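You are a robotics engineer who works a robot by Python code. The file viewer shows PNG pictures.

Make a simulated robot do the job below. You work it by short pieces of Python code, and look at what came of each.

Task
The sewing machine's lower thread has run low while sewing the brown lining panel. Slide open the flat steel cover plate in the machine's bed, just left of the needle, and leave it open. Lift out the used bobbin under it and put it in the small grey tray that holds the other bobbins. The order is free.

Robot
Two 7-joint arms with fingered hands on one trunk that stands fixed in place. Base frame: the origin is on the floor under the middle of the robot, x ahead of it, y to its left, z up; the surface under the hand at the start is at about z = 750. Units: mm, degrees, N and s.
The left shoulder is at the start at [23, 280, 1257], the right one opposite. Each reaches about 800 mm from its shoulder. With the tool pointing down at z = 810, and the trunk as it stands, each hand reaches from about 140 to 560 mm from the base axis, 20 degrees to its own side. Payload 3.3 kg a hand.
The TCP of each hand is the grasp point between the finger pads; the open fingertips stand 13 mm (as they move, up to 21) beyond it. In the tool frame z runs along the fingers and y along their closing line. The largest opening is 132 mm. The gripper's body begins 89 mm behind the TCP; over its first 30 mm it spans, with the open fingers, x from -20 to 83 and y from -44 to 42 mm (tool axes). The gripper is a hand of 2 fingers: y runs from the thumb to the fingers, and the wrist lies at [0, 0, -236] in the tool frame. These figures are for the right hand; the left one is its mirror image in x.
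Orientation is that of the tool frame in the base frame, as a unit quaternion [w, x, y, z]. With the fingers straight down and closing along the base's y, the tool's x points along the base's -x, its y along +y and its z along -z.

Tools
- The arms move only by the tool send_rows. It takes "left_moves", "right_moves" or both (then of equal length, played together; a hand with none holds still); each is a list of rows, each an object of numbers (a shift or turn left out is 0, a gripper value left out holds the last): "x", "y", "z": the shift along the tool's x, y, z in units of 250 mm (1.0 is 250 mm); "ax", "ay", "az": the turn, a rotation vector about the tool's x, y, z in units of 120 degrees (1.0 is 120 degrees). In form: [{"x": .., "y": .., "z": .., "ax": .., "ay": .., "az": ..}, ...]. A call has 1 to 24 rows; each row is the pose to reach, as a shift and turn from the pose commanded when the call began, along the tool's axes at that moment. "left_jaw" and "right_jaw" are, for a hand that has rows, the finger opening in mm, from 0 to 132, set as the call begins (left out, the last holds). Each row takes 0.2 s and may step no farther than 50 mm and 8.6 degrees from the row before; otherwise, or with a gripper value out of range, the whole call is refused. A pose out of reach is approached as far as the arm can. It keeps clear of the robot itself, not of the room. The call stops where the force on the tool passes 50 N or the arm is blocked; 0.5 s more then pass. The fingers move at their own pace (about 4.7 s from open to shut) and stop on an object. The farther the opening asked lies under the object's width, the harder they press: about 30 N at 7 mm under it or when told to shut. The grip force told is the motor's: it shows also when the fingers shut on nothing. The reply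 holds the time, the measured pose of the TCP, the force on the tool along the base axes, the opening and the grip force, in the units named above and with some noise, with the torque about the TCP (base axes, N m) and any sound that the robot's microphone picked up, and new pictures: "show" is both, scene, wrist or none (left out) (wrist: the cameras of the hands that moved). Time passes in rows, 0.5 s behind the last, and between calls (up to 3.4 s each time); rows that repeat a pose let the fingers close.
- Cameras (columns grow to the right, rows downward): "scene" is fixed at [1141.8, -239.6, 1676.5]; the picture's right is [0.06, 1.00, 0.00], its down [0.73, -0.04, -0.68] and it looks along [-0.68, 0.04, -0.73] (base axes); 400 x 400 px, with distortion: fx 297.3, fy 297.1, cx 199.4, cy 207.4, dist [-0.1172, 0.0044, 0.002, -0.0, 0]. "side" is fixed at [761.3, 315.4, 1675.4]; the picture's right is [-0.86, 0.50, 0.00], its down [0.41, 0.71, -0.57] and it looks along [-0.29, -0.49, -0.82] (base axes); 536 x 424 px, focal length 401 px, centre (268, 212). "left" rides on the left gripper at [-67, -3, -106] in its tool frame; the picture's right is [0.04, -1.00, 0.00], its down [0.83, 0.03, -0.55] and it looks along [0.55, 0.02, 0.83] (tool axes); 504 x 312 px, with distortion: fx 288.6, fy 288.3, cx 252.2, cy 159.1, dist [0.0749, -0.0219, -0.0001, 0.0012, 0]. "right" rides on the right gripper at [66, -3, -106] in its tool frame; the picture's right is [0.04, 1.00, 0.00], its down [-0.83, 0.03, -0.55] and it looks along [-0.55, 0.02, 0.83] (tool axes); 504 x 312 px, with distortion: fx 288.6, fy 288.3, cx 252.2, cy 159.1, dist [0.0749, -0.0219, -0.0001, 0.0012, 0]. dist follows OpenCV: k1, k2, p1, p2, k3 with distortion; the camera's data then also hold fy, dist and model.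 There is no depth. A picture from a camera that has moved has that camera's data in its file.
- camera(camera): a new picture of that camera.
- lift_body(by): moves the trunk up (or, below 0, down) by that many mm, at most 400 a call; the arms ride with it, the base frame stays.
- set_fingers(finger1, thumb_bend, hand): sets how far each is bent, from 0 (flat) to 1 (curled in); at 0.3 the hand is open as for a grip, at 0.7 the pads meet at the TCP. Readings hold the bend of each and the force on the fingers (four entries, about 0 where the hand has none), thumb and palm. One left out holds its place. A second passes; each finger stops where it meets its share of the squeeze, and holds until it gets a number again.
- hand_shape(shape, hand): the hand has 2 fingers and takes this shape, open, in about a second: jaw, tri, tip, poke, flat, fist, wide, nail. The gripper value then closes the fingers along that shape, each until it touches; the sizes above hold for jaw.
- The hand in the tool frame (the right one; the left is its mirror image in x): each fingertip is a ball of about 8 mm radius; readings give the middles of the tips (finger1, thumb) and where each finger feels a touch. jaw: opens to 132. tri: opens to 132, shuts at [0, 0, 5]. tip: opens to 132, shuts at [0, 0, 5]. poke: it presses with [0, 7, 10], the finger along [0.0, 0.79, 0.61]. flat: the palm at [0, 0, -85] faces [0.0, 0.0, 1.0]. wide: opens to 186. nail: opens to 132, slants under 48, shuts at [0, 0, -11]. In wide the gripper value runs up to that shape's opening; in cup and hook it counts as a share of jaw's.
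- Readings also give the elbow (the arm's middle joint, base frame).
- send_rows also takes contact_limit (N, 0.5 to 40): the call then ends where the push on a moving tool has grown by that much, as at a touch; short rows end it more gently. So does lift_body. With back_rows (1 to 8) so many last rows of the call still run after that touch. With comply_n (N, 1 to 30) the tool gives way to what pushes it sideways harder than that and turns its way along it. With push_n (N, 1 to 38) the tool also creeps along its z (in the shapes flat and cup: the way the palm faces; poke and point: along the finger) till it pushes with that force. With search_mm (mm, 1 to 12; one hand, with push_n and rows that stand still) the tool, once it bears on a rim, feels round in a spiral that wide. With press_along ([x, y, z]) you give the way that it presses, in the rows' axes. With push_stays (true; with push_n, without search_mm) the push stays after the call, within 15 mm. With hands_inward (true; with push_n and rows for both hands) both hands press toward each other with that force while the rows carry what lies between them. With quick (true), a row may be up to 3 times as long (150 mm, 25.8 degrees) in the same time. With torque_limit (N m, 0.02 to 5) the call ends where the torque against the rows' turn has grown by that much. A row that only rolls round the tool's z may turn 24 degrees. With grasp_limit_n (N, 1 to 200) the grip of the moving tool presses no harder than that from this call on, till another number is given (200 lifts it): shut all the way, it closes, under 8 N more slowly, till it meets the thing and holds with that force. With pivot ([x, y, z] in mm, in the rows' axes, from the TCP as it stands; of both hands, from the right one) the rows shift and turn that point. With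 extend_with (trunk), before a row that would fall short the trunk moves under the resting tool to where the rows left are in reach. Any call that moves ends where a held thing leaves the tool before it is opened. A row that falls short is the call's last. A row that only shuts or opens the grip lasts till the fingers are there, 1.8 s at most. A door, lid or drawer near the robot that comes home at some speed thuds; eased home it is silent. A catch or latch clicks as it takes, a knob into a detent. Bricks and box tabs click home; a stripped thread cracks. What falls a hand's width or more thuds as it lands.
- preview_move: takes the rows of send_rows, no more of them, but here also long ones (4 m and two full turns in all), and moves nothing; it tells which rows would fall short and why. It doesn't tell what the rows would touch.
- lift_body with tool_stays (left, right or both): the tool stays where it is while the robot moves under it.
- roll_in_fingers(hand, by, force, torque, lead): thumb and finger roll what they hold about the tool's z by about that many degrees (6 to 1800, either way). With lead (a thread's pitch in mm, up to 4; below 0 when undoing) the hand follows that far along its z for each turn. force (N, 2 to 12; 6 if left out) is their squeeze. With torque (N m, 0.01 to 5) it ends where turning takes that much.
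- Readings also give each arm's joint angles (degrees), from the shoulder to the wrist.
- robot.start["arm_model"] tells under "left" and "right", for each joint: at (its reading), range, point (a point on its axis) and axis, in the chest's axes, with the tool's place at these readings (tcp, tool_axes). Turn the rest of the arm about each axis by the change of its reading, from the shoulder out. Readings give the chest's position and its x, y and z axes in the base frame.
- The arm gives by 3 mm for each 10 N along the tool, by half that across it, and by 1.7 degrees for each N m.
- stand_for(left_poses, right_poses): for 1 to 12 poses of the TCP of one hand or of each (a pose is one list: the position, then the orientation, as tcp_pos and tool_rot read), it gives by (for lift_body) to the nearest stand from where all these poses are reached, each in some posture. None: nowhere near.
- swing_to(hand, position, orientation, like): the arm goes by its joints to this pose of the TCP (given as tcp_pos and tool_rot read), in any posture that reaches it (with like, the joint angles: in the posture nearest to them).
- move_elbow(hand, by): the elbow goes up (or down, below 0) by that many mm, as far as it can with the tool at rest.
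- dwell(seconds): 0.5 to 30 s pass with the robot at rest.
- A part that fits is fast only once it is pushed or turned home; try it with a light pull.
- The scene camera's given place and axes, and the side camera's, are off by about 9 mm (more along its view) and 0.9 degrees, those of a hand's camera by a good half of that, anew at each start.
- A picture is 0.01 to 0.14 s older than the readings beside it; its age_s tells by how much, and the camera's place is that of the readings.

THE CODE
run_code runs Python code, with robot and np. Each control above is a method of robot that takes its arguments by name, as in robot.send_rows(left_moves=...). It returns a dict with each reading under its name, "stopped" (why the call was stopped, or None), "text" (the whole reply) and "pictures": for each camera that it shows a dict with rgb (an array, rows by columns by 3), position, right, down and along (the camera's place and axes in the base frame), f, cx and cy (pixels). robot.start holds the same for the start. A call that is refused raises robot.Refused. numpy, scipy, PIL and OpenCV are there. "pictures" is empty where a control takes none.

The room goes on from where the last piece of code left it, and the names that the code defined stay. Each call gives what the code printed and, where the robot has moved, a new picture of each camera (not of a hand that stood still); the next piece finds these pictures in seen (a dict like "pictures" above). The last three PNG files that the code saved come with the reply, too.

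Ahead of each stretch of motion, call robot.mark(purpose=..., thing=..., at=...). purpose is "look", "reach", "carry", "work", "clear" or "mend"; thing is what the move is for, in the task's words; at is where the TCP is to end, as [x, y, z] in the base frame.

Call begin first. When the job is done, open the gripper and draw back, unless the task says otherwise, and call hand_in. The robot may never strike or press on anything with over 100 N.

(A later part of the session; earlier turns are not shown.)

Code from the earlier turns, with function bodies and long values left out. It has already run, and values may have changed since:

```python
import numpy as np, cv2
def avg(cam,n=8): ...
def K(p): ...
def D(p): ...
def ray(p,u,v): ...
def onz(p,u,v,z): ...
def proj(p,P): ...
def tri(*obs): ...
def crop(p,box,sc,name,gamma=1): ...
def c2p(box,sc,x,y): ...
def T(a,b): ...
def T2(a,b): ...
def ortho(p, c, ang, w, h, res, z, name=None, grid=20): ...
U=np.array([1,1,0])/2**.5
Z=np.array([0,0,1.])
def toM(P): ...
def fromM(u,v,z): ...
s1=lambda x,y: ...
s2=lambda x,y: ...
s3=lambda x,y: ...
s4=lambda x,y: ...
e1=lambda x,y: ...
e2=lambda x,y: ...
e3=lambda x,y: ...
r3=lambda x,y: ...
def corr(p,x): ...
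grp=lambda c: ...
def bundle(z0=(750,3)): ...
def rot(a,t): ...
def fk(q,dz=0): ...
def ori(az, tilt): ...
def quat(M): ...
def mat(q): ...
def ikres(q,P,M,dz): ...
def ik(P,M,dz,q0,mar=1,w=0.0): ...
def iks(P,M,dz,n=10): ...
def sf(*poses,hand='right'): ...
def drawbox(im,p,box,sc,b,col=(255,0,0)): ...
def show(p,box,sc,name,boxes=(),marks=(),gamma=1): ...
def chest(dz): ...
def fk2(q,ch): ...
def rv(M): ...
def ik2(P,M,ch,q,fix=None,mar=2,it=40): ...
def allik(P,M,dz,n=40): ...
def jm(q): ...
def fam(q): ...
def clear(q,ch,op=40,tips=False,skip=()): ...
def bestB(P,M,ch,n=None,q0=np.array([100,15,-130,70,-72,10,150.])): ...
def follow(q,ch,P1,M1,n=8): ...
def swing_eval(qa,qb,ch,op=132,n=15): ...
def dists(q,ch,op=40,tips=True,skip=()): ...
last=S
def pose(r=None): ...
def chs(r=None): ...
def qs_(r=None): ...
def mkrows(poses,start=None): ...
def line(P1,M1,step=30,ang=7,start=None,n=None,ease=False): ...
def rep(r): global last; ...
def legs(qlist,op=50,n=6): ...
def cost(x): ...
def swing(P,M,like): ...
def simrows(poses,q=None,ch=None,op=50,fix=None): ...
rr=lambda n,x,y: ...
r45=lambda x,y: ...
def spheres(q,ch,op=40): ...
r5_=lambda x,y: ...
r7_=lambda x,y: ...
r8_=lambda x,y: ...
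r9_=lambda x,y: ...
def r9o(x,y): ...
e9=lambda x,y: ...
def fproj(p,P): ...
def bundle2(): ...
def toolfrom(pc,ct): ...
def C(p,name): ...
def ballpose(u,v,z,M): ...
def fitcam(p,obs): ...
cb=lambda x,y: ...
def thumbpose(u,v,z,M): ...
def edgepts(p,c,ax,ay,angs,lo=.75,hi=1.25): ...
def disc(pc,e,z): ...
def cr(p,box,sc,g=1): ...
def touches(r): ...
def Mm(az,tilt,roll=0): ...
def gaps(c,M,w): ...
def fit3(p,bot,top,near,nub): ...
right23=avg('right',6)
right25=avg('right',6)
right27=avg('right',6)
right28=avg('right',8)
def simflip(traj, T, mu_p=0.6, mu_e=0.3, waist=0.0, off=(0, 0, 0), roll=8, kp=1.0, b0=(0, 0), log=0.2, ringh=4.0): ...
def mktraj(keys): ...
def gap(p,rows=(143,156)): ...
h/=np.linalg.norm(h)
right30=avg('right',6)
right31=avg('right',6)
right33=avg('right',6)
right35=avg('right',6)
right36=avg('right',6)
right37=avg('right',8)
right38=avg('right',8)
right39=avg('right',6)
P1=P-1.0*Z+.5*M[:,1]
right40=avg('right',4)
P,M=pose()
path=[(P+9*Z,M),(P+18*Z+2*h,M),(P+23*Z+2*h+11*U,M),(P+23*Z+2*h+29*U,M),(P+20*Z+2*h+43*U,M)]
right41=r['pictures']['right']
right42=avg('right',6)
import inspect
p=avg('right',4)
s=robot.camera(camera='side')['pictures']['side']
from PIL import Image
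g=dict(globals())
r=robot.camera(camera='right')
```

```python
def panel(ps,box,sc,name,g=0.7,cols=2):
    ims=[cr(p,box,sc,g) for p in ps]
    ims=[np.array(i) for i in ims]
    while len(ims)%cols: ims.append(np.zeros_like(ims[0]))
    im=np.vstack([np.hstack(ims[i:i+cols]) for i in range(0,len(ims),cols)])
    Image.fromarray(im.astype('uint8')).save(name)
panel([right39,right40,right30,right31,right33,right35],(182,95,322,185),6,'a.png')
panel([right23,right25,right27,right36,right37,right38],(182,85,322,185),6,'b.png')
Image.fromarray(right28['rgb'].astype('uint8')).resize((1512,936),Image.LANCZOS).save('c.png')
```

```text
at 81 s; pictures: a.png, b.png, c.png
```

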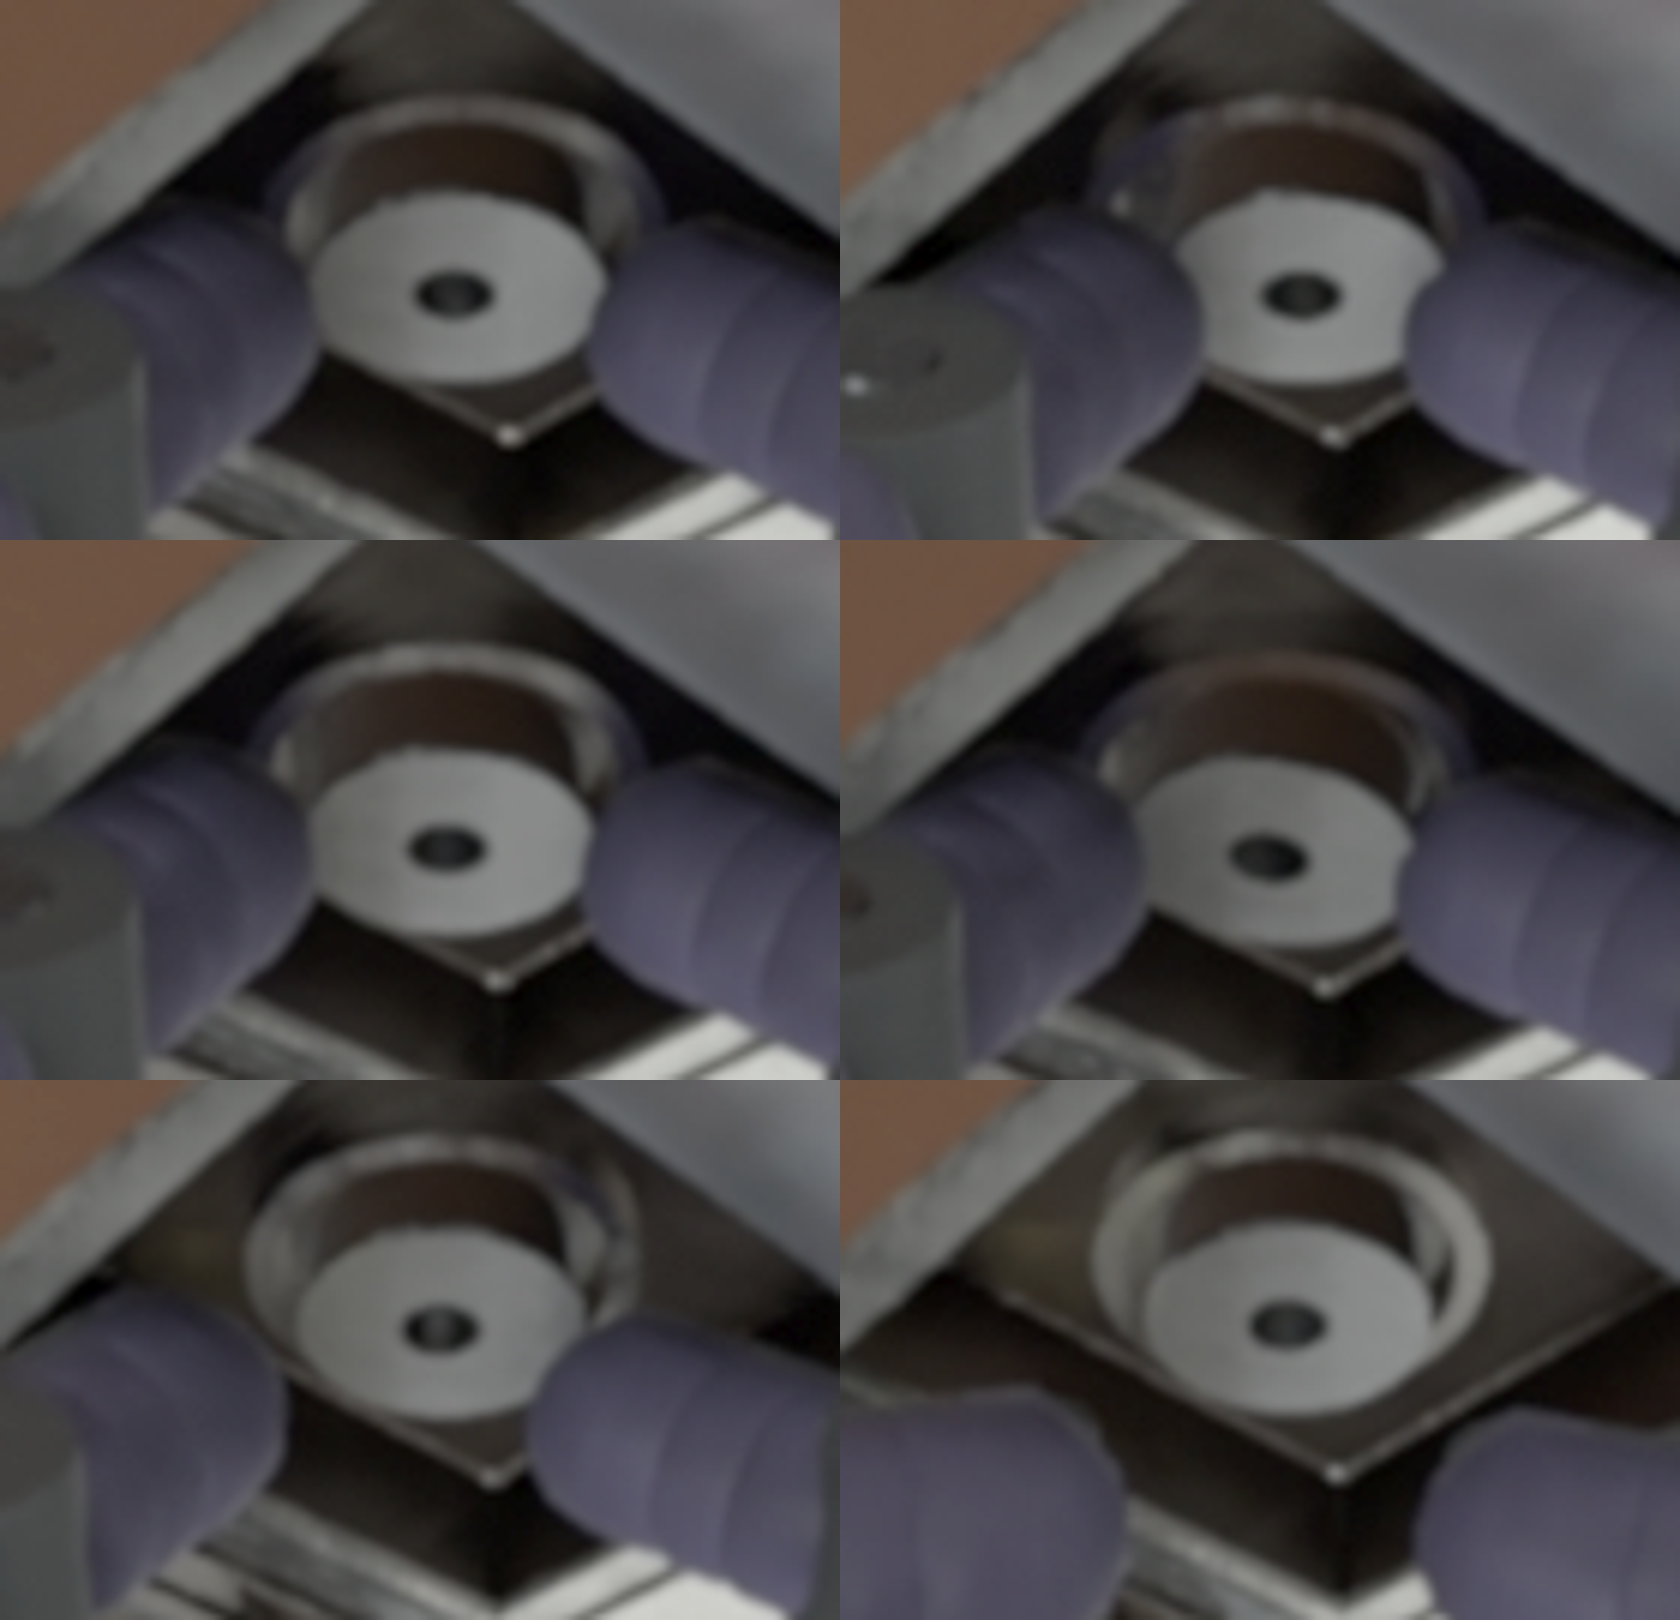

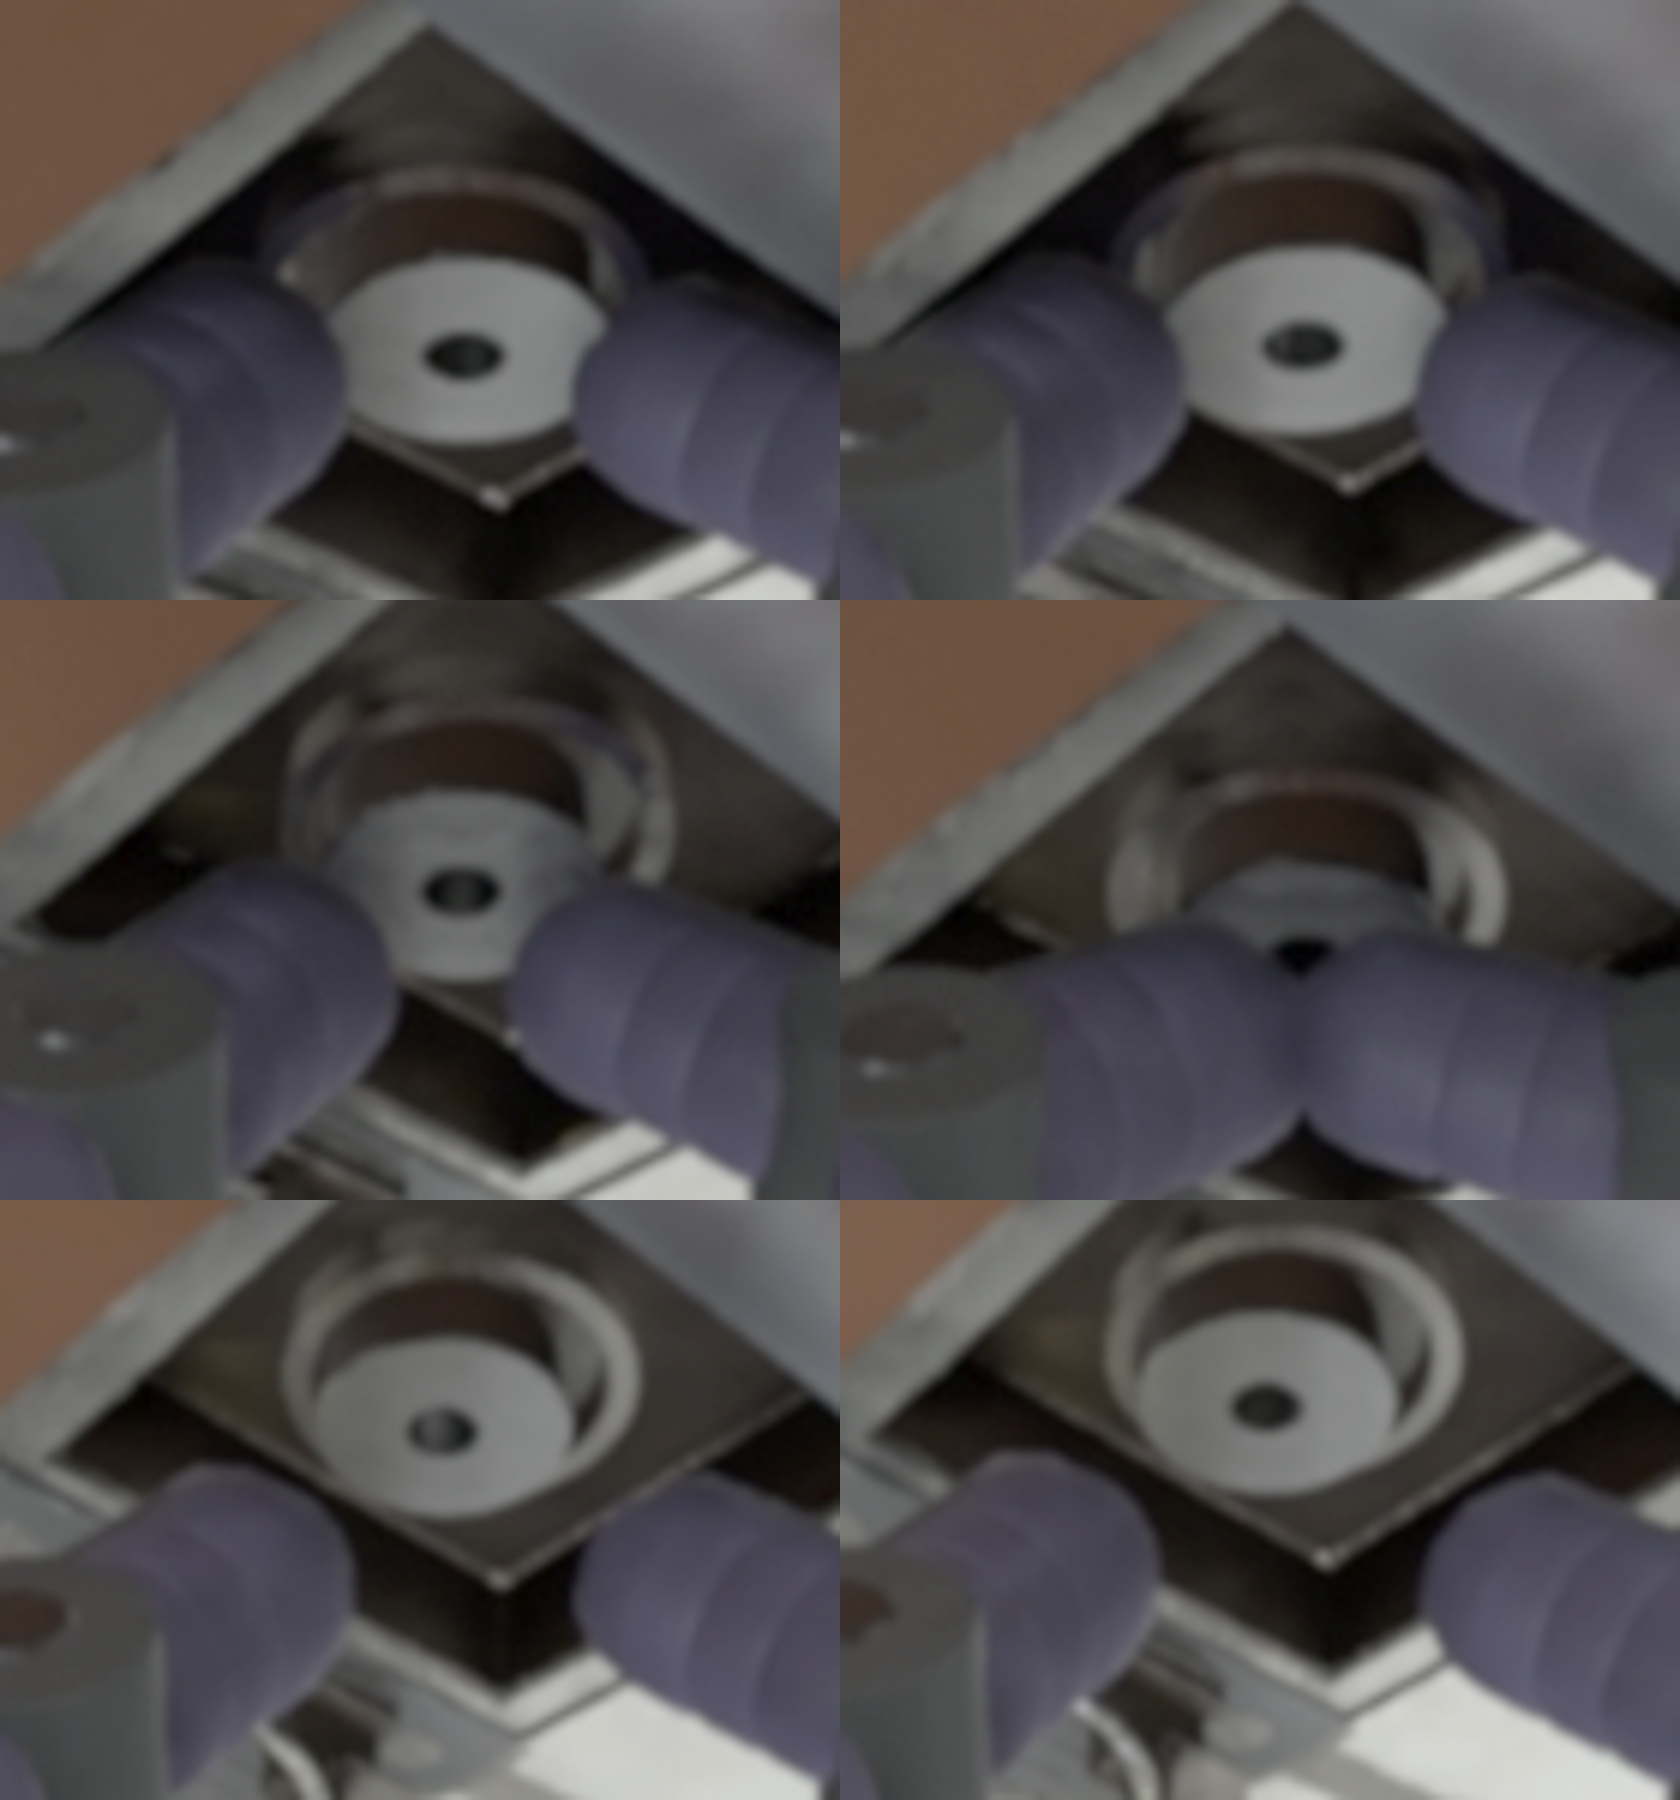

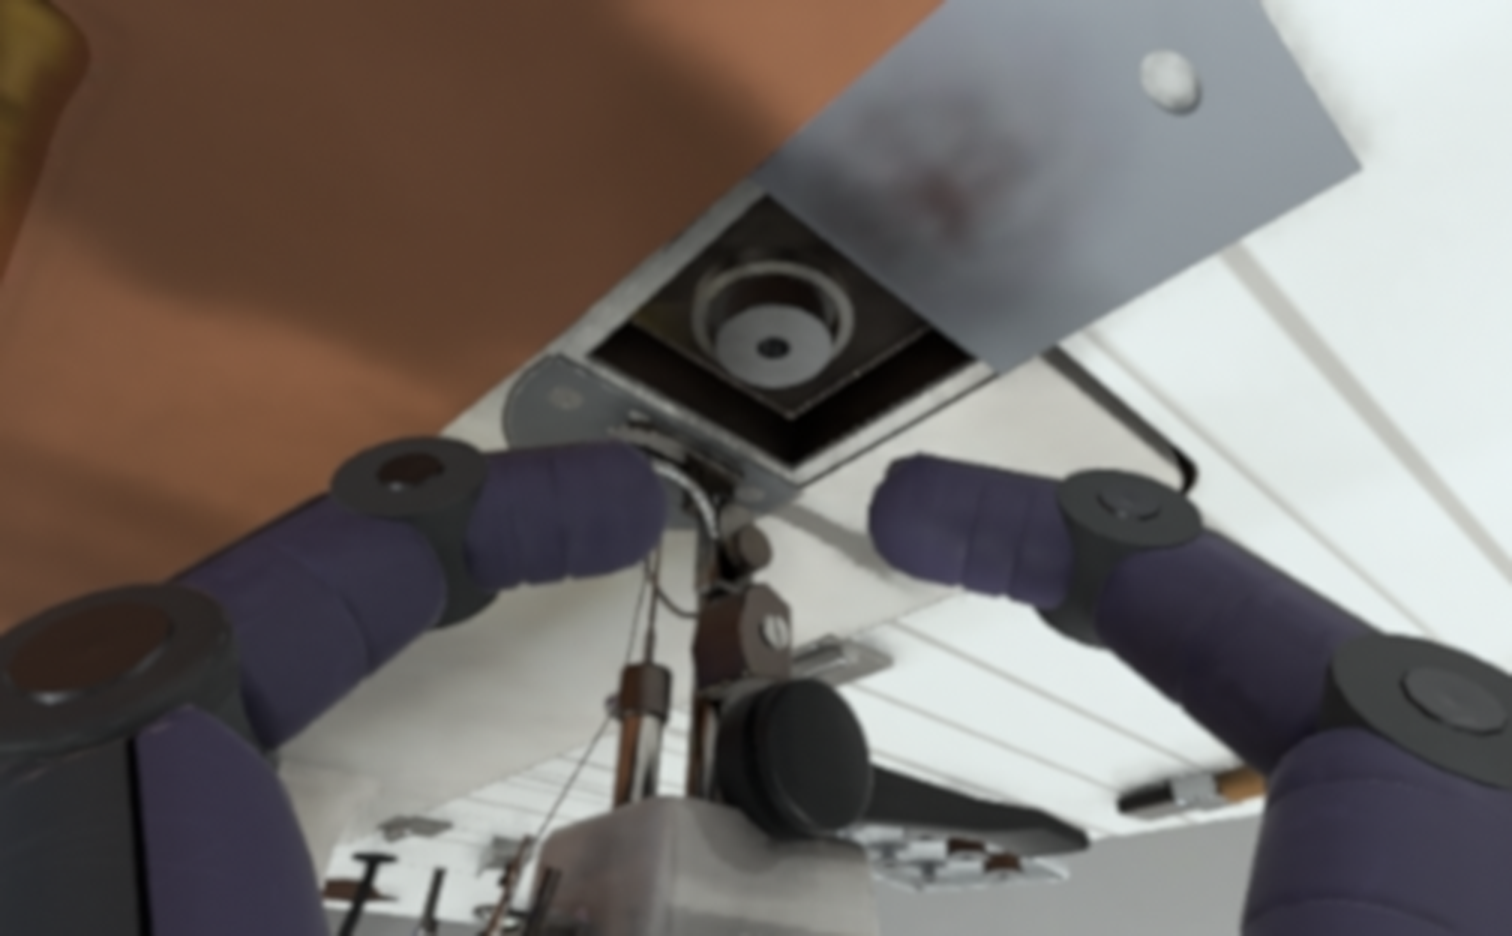

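```python
import time
def worlds(n,seed=0,err=0.5):
    r=np.random.default_rng(seed)
    W=dict(mup=r.uniform(0.4,1.2,n),mue=r.uniform(0.2,1.0,n),imp=np.exp(r.uniform(np.log(2),np.log(200),n)),
           k0=np.exp(r.uniform(np.log(0.25),np.log(1.0),n)),ke=np.exp(r.uniform(np.log(1),np.log(15),n)),
           Rin=r.uniform(11.7,12.3,n),hr=r.uniform(3.5,4.5,n),m=r.uniform(2.5e-6,8e-6,n),ph=r.uniform(0,np.pi/6,n),
           off=r.normal(0,err,(n,3)),H=r.uniform(4.1,4.5,n))
    return W
def tile(W,k): return {a:np.concatenate([b]*k) for a,b in W.items()}
def cross(a,b):
    return np.stack([a[...,1]*b[...,2]-a[...,2]*b[...,1],a[...,2]*b[...,0]-a[...,0]*b[...,2],a[...,0]*b[...,1]-a[...,1]*b[...,0]],-1)
BE=np.linspace(0,np.pi/2,19).astype('f4'); CB,SB=np.cos(BE),np.sin(BE)
def bsim(W,BP,BW,dt=0.01,waist=False,x0=(-0.6,0),its=4,RB=8.2,state=None):
    # BP: (T,B,nb,3) ball centres (ring frame, floor z=0); BW: (T,B,3) ball angular velocity
    f=np.float32
    W={a:b.astype(f) for a,b in W.items()}; BP=BP.astype(f); BW=BW.astype(f)
    T_,B,nb,_=BP.shape; H=W['H']; R=f(10.5)
    c=np.zeros((B,3),f); c[:,0]=x0[0]; c[:,1]=x0[1]; c[:,2]=H; a=np.zeros((B,3),f); a[:,2]=1; a[:,0]=1e-4
    if state is not None: c,a=state[0].astype(f).copy(),state[1].astype(f).copy()
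    v=np.zeros((B,6)); ns=12
    an=W['ph'][:,None]+np.arange(ns,dtype=f)*f(2*np.pi/ns); er=np.stack([np.cos(an),np.sin(an),0*an],-1); et=np.stack([-np.sin(an),np.cos(an),0*an],-1)
    ez=np.array([0,0,1],f); Md=np.stack([W['m']]*3+[W['m']*40]*3,-1).astype(float)/dt
    parts=[(0*H,H,R)] if not waist else [(H-0.45,0*H+0.45,R),(0.45-H,0*H+0.45,R),(0*H,H-0.9,f(8.7))]
    out=np.zeros((T_,B,8),f); I6=np.eye(6)
    for t in range(T_):
        Ps=[];Ns=[];Rs=[];Vs=[];Ks=[];Mu=[]
        d=-ez+a*a[:,2:3]; d+=f(1e-6)*np.array([1,0,0],f); d/=np.linalg.norm(d,axis=1,keepdims=True); s=cross(a,d); sg=np.sign(a[:,2:3]); ha=a*H[:,None]*sg
        P=np.stack([c-ha+R*d,c+ha+R*d,c-ha+R*(-.5*d+.866*s),c-ha+R*(-.5*d-.866*s)],1)
        Ps.append(P);Ns.append(np.broadcast_to(ez,P.shape));Rs.append(-P[...,2]);Vs.append(0*P);Ks.append(W['ke'][:,None]+0*P[...,0]);Mu.append(W['mue'][:,None]+0*P[...,0])
        bp=BP[t]+W['off'][:,None]; bv=(BP[min(t+1,T_-1)]-BP[t])/f(dt)
        for (o,hh,rr) in parts:
            cc=c+a*o[:,None]
            ar=(er*a[:,None]).sum(-1); cr_=(er*cc[:,None]).sum(-1)-W['Rin'][:,None]; cz=(cc[:,2]-W['hr'])[:,None]
            da=ar[...,None]*CB-a[:,2,None,None]*SB
            pen=cr_[...,None]*CB-cz[...,None]*SB+hh[:,None,None]*np.abs(da)+rr*np.sqrt(np.maximum(1-da*da,0))
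            ib=pen.argmin(-1); r=np.take_along_axis(pen,ib[...,None],-1)[...,0]; be=BE[ib]
            b2=np.arctan2(ar*sg,np.abs(a[:,2:3])); p2=cr_*np.cos(b2)-cz*np.sin(b2)+rr; u=(b2>0)&(p2<r); r=np.where(u,p2,r); be=np.where(u,b2,be)
            dn=er*np.cos(be)[...,None]-ez*np.sin(be)[...,None]; da=(dn*a[:,None]).sum(-1); q=dn-da[...,None]*a[:,None]; q/=np.linalg.norm(q,axis=-1,keepdims=True)+f(1e-6)
            sp=cc[:,None]+rr*q+(np.sign(da)*hh[:,None])[...,None]*a[:,None]
            ep=er*W['Rin'][:,None,None]+ez*W['hr'][:,None,None]+et*(sp*et).sum(-1,keepdims=True)
            P=np.where((u|((ib>0)&(ib<18)))[...,None],ep,sp)
            idx=np.argsort(-r,1)[:,:3]; g3=lambda X:np.take_along_axis(X,idx[...,None],1)
            P=g3(P);Ps.append(P);Ns.append(-g3(dn));Rs.append(np.take_along_axis(r,idx,1));Vs.append(0*P);Ks.append(W['ke'][:,None]+0*P[...,0]);Mu.append(W['mue'][:,None]+0*P[...,0])
        ne=sum(x.shape[1] for x in Rs)
        for (o,hh,rr) in parts:
            cc=c+a*o[:,None]; e=bp-cc[:,None]; z=(e*a[:,None]).sum(-1); q=e-z[...,None]*a[:,None]; ql=np.linalg.norm(q,axis=-1)+f(1e-6)
            P=cc[:,None]+np.clip(z,-hh[:,None],hh[:,None])[...,None]*a[:,None]+q*(np.minimum(ql,rr)/ql)[...,None]
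            n=P-bp; dl=np.linalg.norm(n,axis=-1)+f(1e-6); n/=dl[...,None]; r=f(RB)-dl; P=P+n*(np.maximum(r,0)/2)[...,None]
            Ps.append(P);Ns.append(n);Rs.append(r);Vs.append(bv+cross(BW[t][:,None],P-bp));Ks.append(W['k0'][:,None]*(1+(np.clip(r,0,3)/1.6)**3));Mu.append(W['mup'][:,None]+0*r)
        P,N,r,Vo,K_,mu=[np.concatenate(x,1).astype(float) for x in(Ps,Ns,Rs,Vs,Ks,Mu)]
        L=P-c[:,None]; nc=P.shape[1]
        t1=cross(N,np.array([0.03,1,0.02])); t1/=np.linalg.norm(t1,axis=-1,keepdims=True)+1e-9; t2=cross(N,t1)
        D_=np.concatenate([N,t1,t2],1); J=np.concatenate([D_,cross(np.concatenate([L]*3,1),D_)],-1); vo=(D_*np.concatenate([Vo]*3,1)).sum(-1); JT=J.transpose(0,2,1)
        tn=np.where(r>0,0.02+dt,dt); cmax=K_*0.02*W['imp'][:,None]
        rhs0=Md*v; rhs0[:,2]-=W['m']*9810; vv=v.copy()
        for it in range(its):
            u=(J@vv[...,None])[...,0]-vo; fn=np.maximum(K_*(r-tn*u[:,:nc]),0)
            if it==0: fs=fn=np.maximum(K_*r,0)
            fs=0.5*fs+0.5*fn
            vt=np.hypot(u[:,nc:2*nc],u[:,2*nc:])+1e-6; w=np.minimum(cmax,mu*fs/vt); act=fn>0
            ww=np.concatenate([K_*tn*act,w,w],1); b=ww*vo; b[:,:nc]+=K_*r*act
            A=(JT*ww[:,None])@J+Md[:,None]*I6
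            vv=np.linalg.solve(A,(rhs0+(JT@b[...,None])[...,0])[...,None])[...,0]
        v=vv; sp=np.maximum(np.linalg.norm(v[:,:3],axis=1),8*np.linalg.norm(v[:,3:],axis=1)); v*=np.minimum(1,0.35/dt/(sp+1e-9))[:,None]
        c=(c+v[:,:3]*dt).astype(f); a=(a+cross(v[:,3:],a)*dt).astype(f); a/=np.linalg.norm(a,axis=1,keepdims=True)
        out[t,:,:3]=c; out[t,:,3:6]=a; out[t,:,6]=fs[:,ne:].sum(1); out[t,:,7]=r[:,ne:].max(1)
    return out
def thumbtraj(keys,dt=0.01):
    k=np.array(keys,float); ts=np.arange(0,k[-1,0],dt)
    x,z,ro=[np.interp(ts,k[:,0],k[:,i]) for i in(1,2,3)]
    BP=np.stack([x,0*x,z],-1)[:,None]; BW=np.stack([0*x,-np.gradient(np.radians(ro),dt),0*x],-1)
    return BP,BW
def runmany(KS,W,fn=thumbtraj,**kw):
    n=len(W['m']); tr=[fn(k) for k in KS]
    BP=np.concatenate([np.repeat(a[:,None],n,1) for a,b in tr],1); BW=np.concatenate([np.repeat(b[:,None],n,1) for a,b in tr],1)
    o=bsim(tile(W,len(KS)),BP,BW,**kw); return o.reshape(o.shape[0],len(KS),n,8)
def alpha(o): return np.degrees(np.arccos(np.clip(o[...,5],-1,1)))
W=worlds(24)
def K1(ro): return [(0,-18.5,11.8,0),(0.3,-15.9,12.1,0),(0.7,-14.7,15.5,ro*.1),(1.1,-12.8,19,ro*.25),(1.5,-10.2,22,ro*.45),(1.9,-6.8,24.5,ro*.65),(2.3,-3,26,ro*.85),(2.7,1,27,ro),(3.0,3,29,ro),(3.2,3,36,ro),(3.6,3,36,ro)]
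t0=time.time(); o=runmany([K1(0),K1(15),K1(30)],W); print(time.time()-t0)
al=alpha(o)
np.set_printoptions(linewidth=200,suppress=True)
for j in range(3):
    print('roll',j*15)
    for i in range(24): print(np.round([W['mup'][i],W['mue'][i],W['imp'][i]],2),al[[70,110,150,190,230,270,300,359],j,i].round(),o[:,j,i,6].max().round(1))
```

```text
0.6672449111938477
roll 0
[0.91 0.69 2.94] [0. 0. 0. 0. 0. 0. 0. 0.] 0.8
[ 0.62  0.51 92.54] [11. 23. 34. 45. 59. 70. 77. 21.] 23.7
[ 0.43  1.   75.03] [0. 0. 0. 0. 0. 0. 0. 0.] 0.3
[0.41 0.98 6.02] [0. 0. 0. 0. 0. 0. 0. 0.] 1.0
[  1.05   0.75 113.24] [12. 23. 33. 45. 58. 69. 76. 13.] 6.2
[1.13 0.72 2.62] [ 5. 10. 17. 11.  0.  0.  0.  0.] 1.1
[0.89 0.75 9.4 ] [11. 22. 33. 46. 58. 68. 74. 14.] 15.7
[0.98 0.51 4.  ] [6. 9. 0. 0. 0. 0. 0. 0.] 1.1
[ 0.83  0.31 15.91] [11. 22. 34. 47. 58. 69. 75.  0.] 6.2
[ 1.15  0.78 78.28] [0. 0. 0. 0. 0. 0. 0. 0.] 0.2
[1.05 0.62 5.79] [10. 21. 33. 47. 58. 68. 73. 12.] 6.9
[0.4  0.45 2.54] [0. 0. 0. 0. 0. 0. 0. 0.] 1.6
[ 1.09  0.59 12.89] [11. 23. 36. 48. 60. 71. 77.  0.] 7.0
[0.43 0.91 4.99] [10. 20. 32. 44. 56. 67. 74. 12.] 6.8
[0.98 0.95 3.04] [0. 0. 0. 0. 0. 0. 0. 0.] 0.5
[ 0.54  0.49 28.95] [11. 23. 33. 45. 56. 68. 75.  0.] 4.6
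[1.09 0.66 7.91] [ 8. 16. 25. 32. 34.  0.  0.  0.] 2.6
[ 0.83  0.46 44.16] [0. 0. 0. 0. 0. 0. 0. 0.] 0.1
[0.64 0.68 5.01] [ 9. 20. 35. 51. 61. 69. 75. 16.] 16.5
[  0.74   0.47 153.2 ] [0. 0. 0. 0. 0. 0. 0. 0.] 0.2
[ 0.42  0.51 10.75] [12. 24. 35. 52. 61. 70. 76. 36.] 8.4
[0.5  0.91 3.25] [0. 0. 0. 0. 0. 0. 0. 0.] 0.1
[ 0.94  0.38 36.24] [0. 0. 0. 0. 0. 0. 0. 0.] 0.2
[  0.92   0.7  143.  ] [12. 23. 34. 46. 58. 70. 78.  0.] 7.1
roll 15
[0.91 0.69 2.94] [0. 0. 0. 0. 0. 0. 0. 0.] 0.8
[ 0.62  0.51 92.54] [12. 25. 38. 54. 65. 76. 82. 32.] 25.9
[ 0.43  1.   75.03] [0. 0. 0. 0. 0. 0. 0. 0.] 0.3
[0.41 0.98 6.02] [0. 0. 0. 0. 0. 0. 0. 0.] 1.0
[  1.05   0.75 113.24] [12. 24. 36. 54. 64. 76. 82. 16.] 7.4
[1.13 0.72 2.62] [ 5. 11. 18. 23.  0.  0.  0.  0.] 1.1
[0.89 0.75 9.4 ] [12. 22. 36. 50. 61. 71. 76. 14.] 16.9
[0.98 0.51 4.  ] [ 7. 11. 15.  0.  0.  0.  0.  0.] 1.1
[ 0.83  0.31 15.91] [11. 24. 37. 51. 63. 73. 79. 11.] 7.0
[ 1.15  0.78 78.28] [0. 0. 0. 0. 0. 0. 0. 0.] 0.2
[1.05 0.62 5.79] [10. 23. 37. 51. 61. 70. 75. 12.] 7.3
[0.4  0.45 2.54] [0. 0. 0. 0. 0. 0. 0. 0.] 1.6
[ 1.09  0.59 12.89] [12. 25. 38. 51. 63. 73. 78.  0.] 7.3
[0.43 0.91 4.99] [11. 23. 37. 54. 64. 72. 77. 46.] 7.2
[0.98 0.95 3.04] [0. 0. 0. 0. 0. 0. 0. 0.] 0.5
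[ 0.54  0.49 28.95] [12. 24. 37. 49. 62. 73. 80.  0.] 5.3
[1.09 0.66 7.91] [ 9. 19. 33. 47. 60. 70. 76.  0.] 8.0
[ 0.83  0.46 44.16] [0. 0. 0. 0. 0. 0. 0. 0.] 0.1
[0.64 0.68 5.01] [10. 23. 39. 55. 64. 71. 76. 19.] 17.2
[  0.74   0.47 153.2 ] [0. 0. 0. 0. 0. 0. 0. 0.] 0.2
[ 0.42  0.51 10.75] [12. 25. 43. 53. 65. 73. 78. 55.] 8.6
[0.5  0.91 3.25] [0. 0. 0. 0. 0. 0. 0. 0.] 0.1
[ 0.94  0.38 36.24] [0. 0. 0. 0. 0. 0. 0. 0.] 0.2
[  0.92   0.7  143.  ] [12. 25. 37. 50. 63. 77. 84.  2.] 8.4
roll 30
[0.91 0.69 2.94] [0. 0. 0. 0. 0. 0. 0. 0.] 0.8
[ 0.62  0.51 92.54] [13. 26. 42. 60. 71. 83. 90. 34.] 27.4
[ 0.43  1.   75.03] [0. 0. 0. 0. 0. 0. 0. 0.] 0.3
[0.41 0.98 6.02] [0. 0. 0. 0. 0. 0. 0. 0.] 1.0
[  1.05   0.75 113.24] [13. 26. 39. 56. 68. 81. 88. 15.] 8.4
[1.13 0.72 2.62] [ 6. 12. 18. 24.  0.  0.  0.  0.] 1.1
[0.89 0.75 9.4 ] [12. 22. 37. 53. 64. 73. 77. 16.] 18.2
[0.98 0.51 4.  ] [ 8. 17. 28. 46. 59. 69. 74. 12.] 13.6
[ 0.83  0.31 15.91] [12. 25. 41. 55. 67. 79. 88. 10.] 7.4
[ 1.15  0.78 78.28] [4. 0. 0. 0. 0. 0. 0. 0.] 0.2
[1.05 0.62 5.79] [11. 24. 40. 54. 64. 72. 76. 11.] 7.7
[0.4  0.45 2.54] [0. 0. 0. 0. 0. 0. 0. 0.] 1.6
[ 1.09  0.59 12.89] [12. 27. 41. 54. 66. 75. 80. 81.] 7.7
[0.43 0.91 4.99] [11. 25. 40. 57. 67. 75. 79. 48.] 7.4
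[0.98 0.95 3.04] [0. 0. 0. 0. 0. 0. 0. 0.] 0.5
[ 0.54  0.49 28.95] [12. 26. 41. 55. 68. 81. 89.  0.] 4.9
[1.09 0.66 7.91] [10. 22. 37. 51. 63. 73. 77.  0.] 8.2
[ 0.83  0.46 44.16] [0. 0. 0. 0. 0. 0. 0. 0.] 0.1
[0.64 0.68 5.01] [11. 26. 43. 58. 67. 73. 77. 18.] 17.6
[  0.74   0.47 153.2 ] [0. 0. 0. 0. 0. 0. 0. 0.] 0.2
[ 0.42  0.51 10.75] [13. 27. 48. 61. 70. 77. 81. 35.] 8.6
[0.5  0.91 3.25] [0. 0. 0. 0. 0. 0. 0. 0.] 0.1
[ 0.94  0.38 36.24] [0. 0. 0. 0. 0. 0. 0. 0.] 0.2
[  0.92   0.7  143.  ] [13. 26. 40. 54. 68. 83. 90.  1.] 7.9
at 81 s; pictures: none, as the robot has not moved
```

```python
def zring(x): 
    d=np.maximum(np.abs(x)-14.2,0); return np.maximum(4+np.sqrt(np.maximum(8.2**2-d**2,0)),10.8)
def mk(th,ro):
    p=th.reshape(-1,2); n=len(p)
    K=[(0,-18.5,11.8,0)]
    for i,(x,z) in enumerate(p): K.append((0.4*(i+1),x,max(z,zring(x)),ro*min(1,i/(n-2))))
    t,x,z,_=K[-1]
    K+= [(t+0.4,x,z+8,ro),(t+0.9,x,z+10,ro)]
    return K
def score(o):
    al=alpha(o[-1]); ok=np.abs(al-90)<12; mx=alpha(o).max(0); F=o[...,6].max(0)
    return ok*1.0+0.3*np.minimum(mx,90)/90-0.02*np.maximum(F-6,0),ok,F
def cem(th,ro,gens=12,pop=24,nw=20,sig=0.8,seed=0,mk=mk,fn=thumbtraj,score=score,tmax=50,ws=(False,True)):
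    rg=np.random.default_rng(seed); t0=time.time()
    for g in range(gens):
        W=worlds(nw,seed*100+g); 
        e=rg.normal(0,1,(pop//2,)+th.shape); e=(e+np.roll(e,1,1)*(np.arange(len(th))>0)[None,:,None])/1.4; e*=sig*np.linspace(0.6,1.5,len(th))[None,:,None]; e=np.concatenate([e,-e])
        KS=[mk(th+x,ro) for x in e]; sc=0; oks=[]
        for w_ in ws:
            s_,ok,F=score(runmany(KS,W if not w_ else worlds(nw//2,seed*100+g+50),fn=fn,waist=w_)); sc=sc+s_.mean(1)*(0.6 if not w_ else 0.4); oks.append(ok.mean())
        i=np.argsort(-sc)[:pop//4]; wt=np.log(pop//4+0.5)-np.log(np.arange(1,pop//4+1)); wt/=wt.sum(); th=th+np.tensordot(wt,e[i],1)
        print(g,np.round([sc.mean(),sc.max()]+oks,2),round(time.time()-t0))
        if time.time()-t0>tmax: break
    return th
th0=np.array([(-15.2,12.1),(-14,15.5),(-12.2,19),(-9.8,22),(-6.5,24.5),(-3,26.3),(1,27.8),(5,28.8),(8,29.3),(10,30)])
th15=cem(th0,15); print(th15.round(1).tolist())
```

```text
0 [0.17 0.26 0.14 0.  ] 9
1 [0.22 0.31 0.2  0.  ] 17
2 [0.2  0.3  0.03 0.  ] 25
3 [0.27 0.37 0.14 0.03] 34
4 [0.17 0.25 0.06 0.  ] 42
5 [0.27 0.38 0.24 0.01] 51
[[-15.1, 12.3], [-13.4, 15.6], [-11.6, 18.6], [-8.9, 21.7], [-6.5, 24.3], [-3.4, 25.0], [2.0, 27.2], [5.9, 28.9], [11.4, 29.5], [14.4, 31.5]]
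at 81 s; pictures: none, as the robot has not moved
```

```python
import cv2
def film(o,BP,W,idx,ts,name,sc=4.2):
    w,h=int(50*sc),int(40*sc); im=np.full((h*len(idx),w*len(ts),3),255,'uint8')
    for r_,i in enumerate(idx):
        for c_,t in enumerate(ts):
            px=lambda x,z:(int(c_*w+(x+25)*sc),int(r_*h+h-(z+2)*sc))
            cv2.line(im,px(-25,0),px(24,0),(0,0,0))
            for s_ in(-1,1): cv2.rectangle(im,px(s_*W['Rin'][i],0),px(s_*14.2,W['hr'][i]),(90,90,90),-1)
            c=o[t,i,:3];a=o[t,i,3:6]; e1_=np.cross(a,[0.01,1,0.01]);e1_/=np.linalg.norm(e1_);e2_=np.cross(a,e1_)
            an=np.linspace(0,2*np.pi,33); al=[]
            for s_,col in((1,(220,0,0)),(-1,(0,0,220))):
                P=c+s_*a*W['H'][i]+10.5*(np.outer(np.cos(an),e1_)+np.outer(np.sin(an),e2_)); q=np.array([px(x,z) for x,y,z in P]); al.append(q)
            cv2.fillPoly(im,[cv2.convexHull(np.vstack(al))],(215,200,180))
            cv2.polylines(im,[al[0]],True,(220,0,0));cv2.polylines(im,[al[1]],True,(0,0,220))
            for b in BP[t]:
                b=b+W['off'][i]; cv2.circle(im,px(b[0],b[2]),int(8.2*sc),(120,0,160))
            cv2.putText(im,'%.0f F%.1f y%.0f'%(alpha(o[t,i]),o[t,i,6],c[1]),px(-24,34),0,0.4,(0,0,0))
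            if c_==0: cv2.putText(im,'p%.2f e%.2f i%.0f'%(W['mup'][i],W['mue'][i],W['imp'][i]),px(-24,29),0,0.4,(0,0,0))
    Image.fromarray(im).save(name)
W=worlds(24); K=mk(th15,15)
for w_,nm in((False,'a.png'),(True,'b.png')):
    o=runmany([K],W,waist=w_)[:,0]; film(o,thumbtraj(K)[0],W,[1,4,6,8,10,12,15,22],[80,160,200,240,280,320,380,480],nm)
```

```text
at 81 s; pictures: a.png, b.png
```

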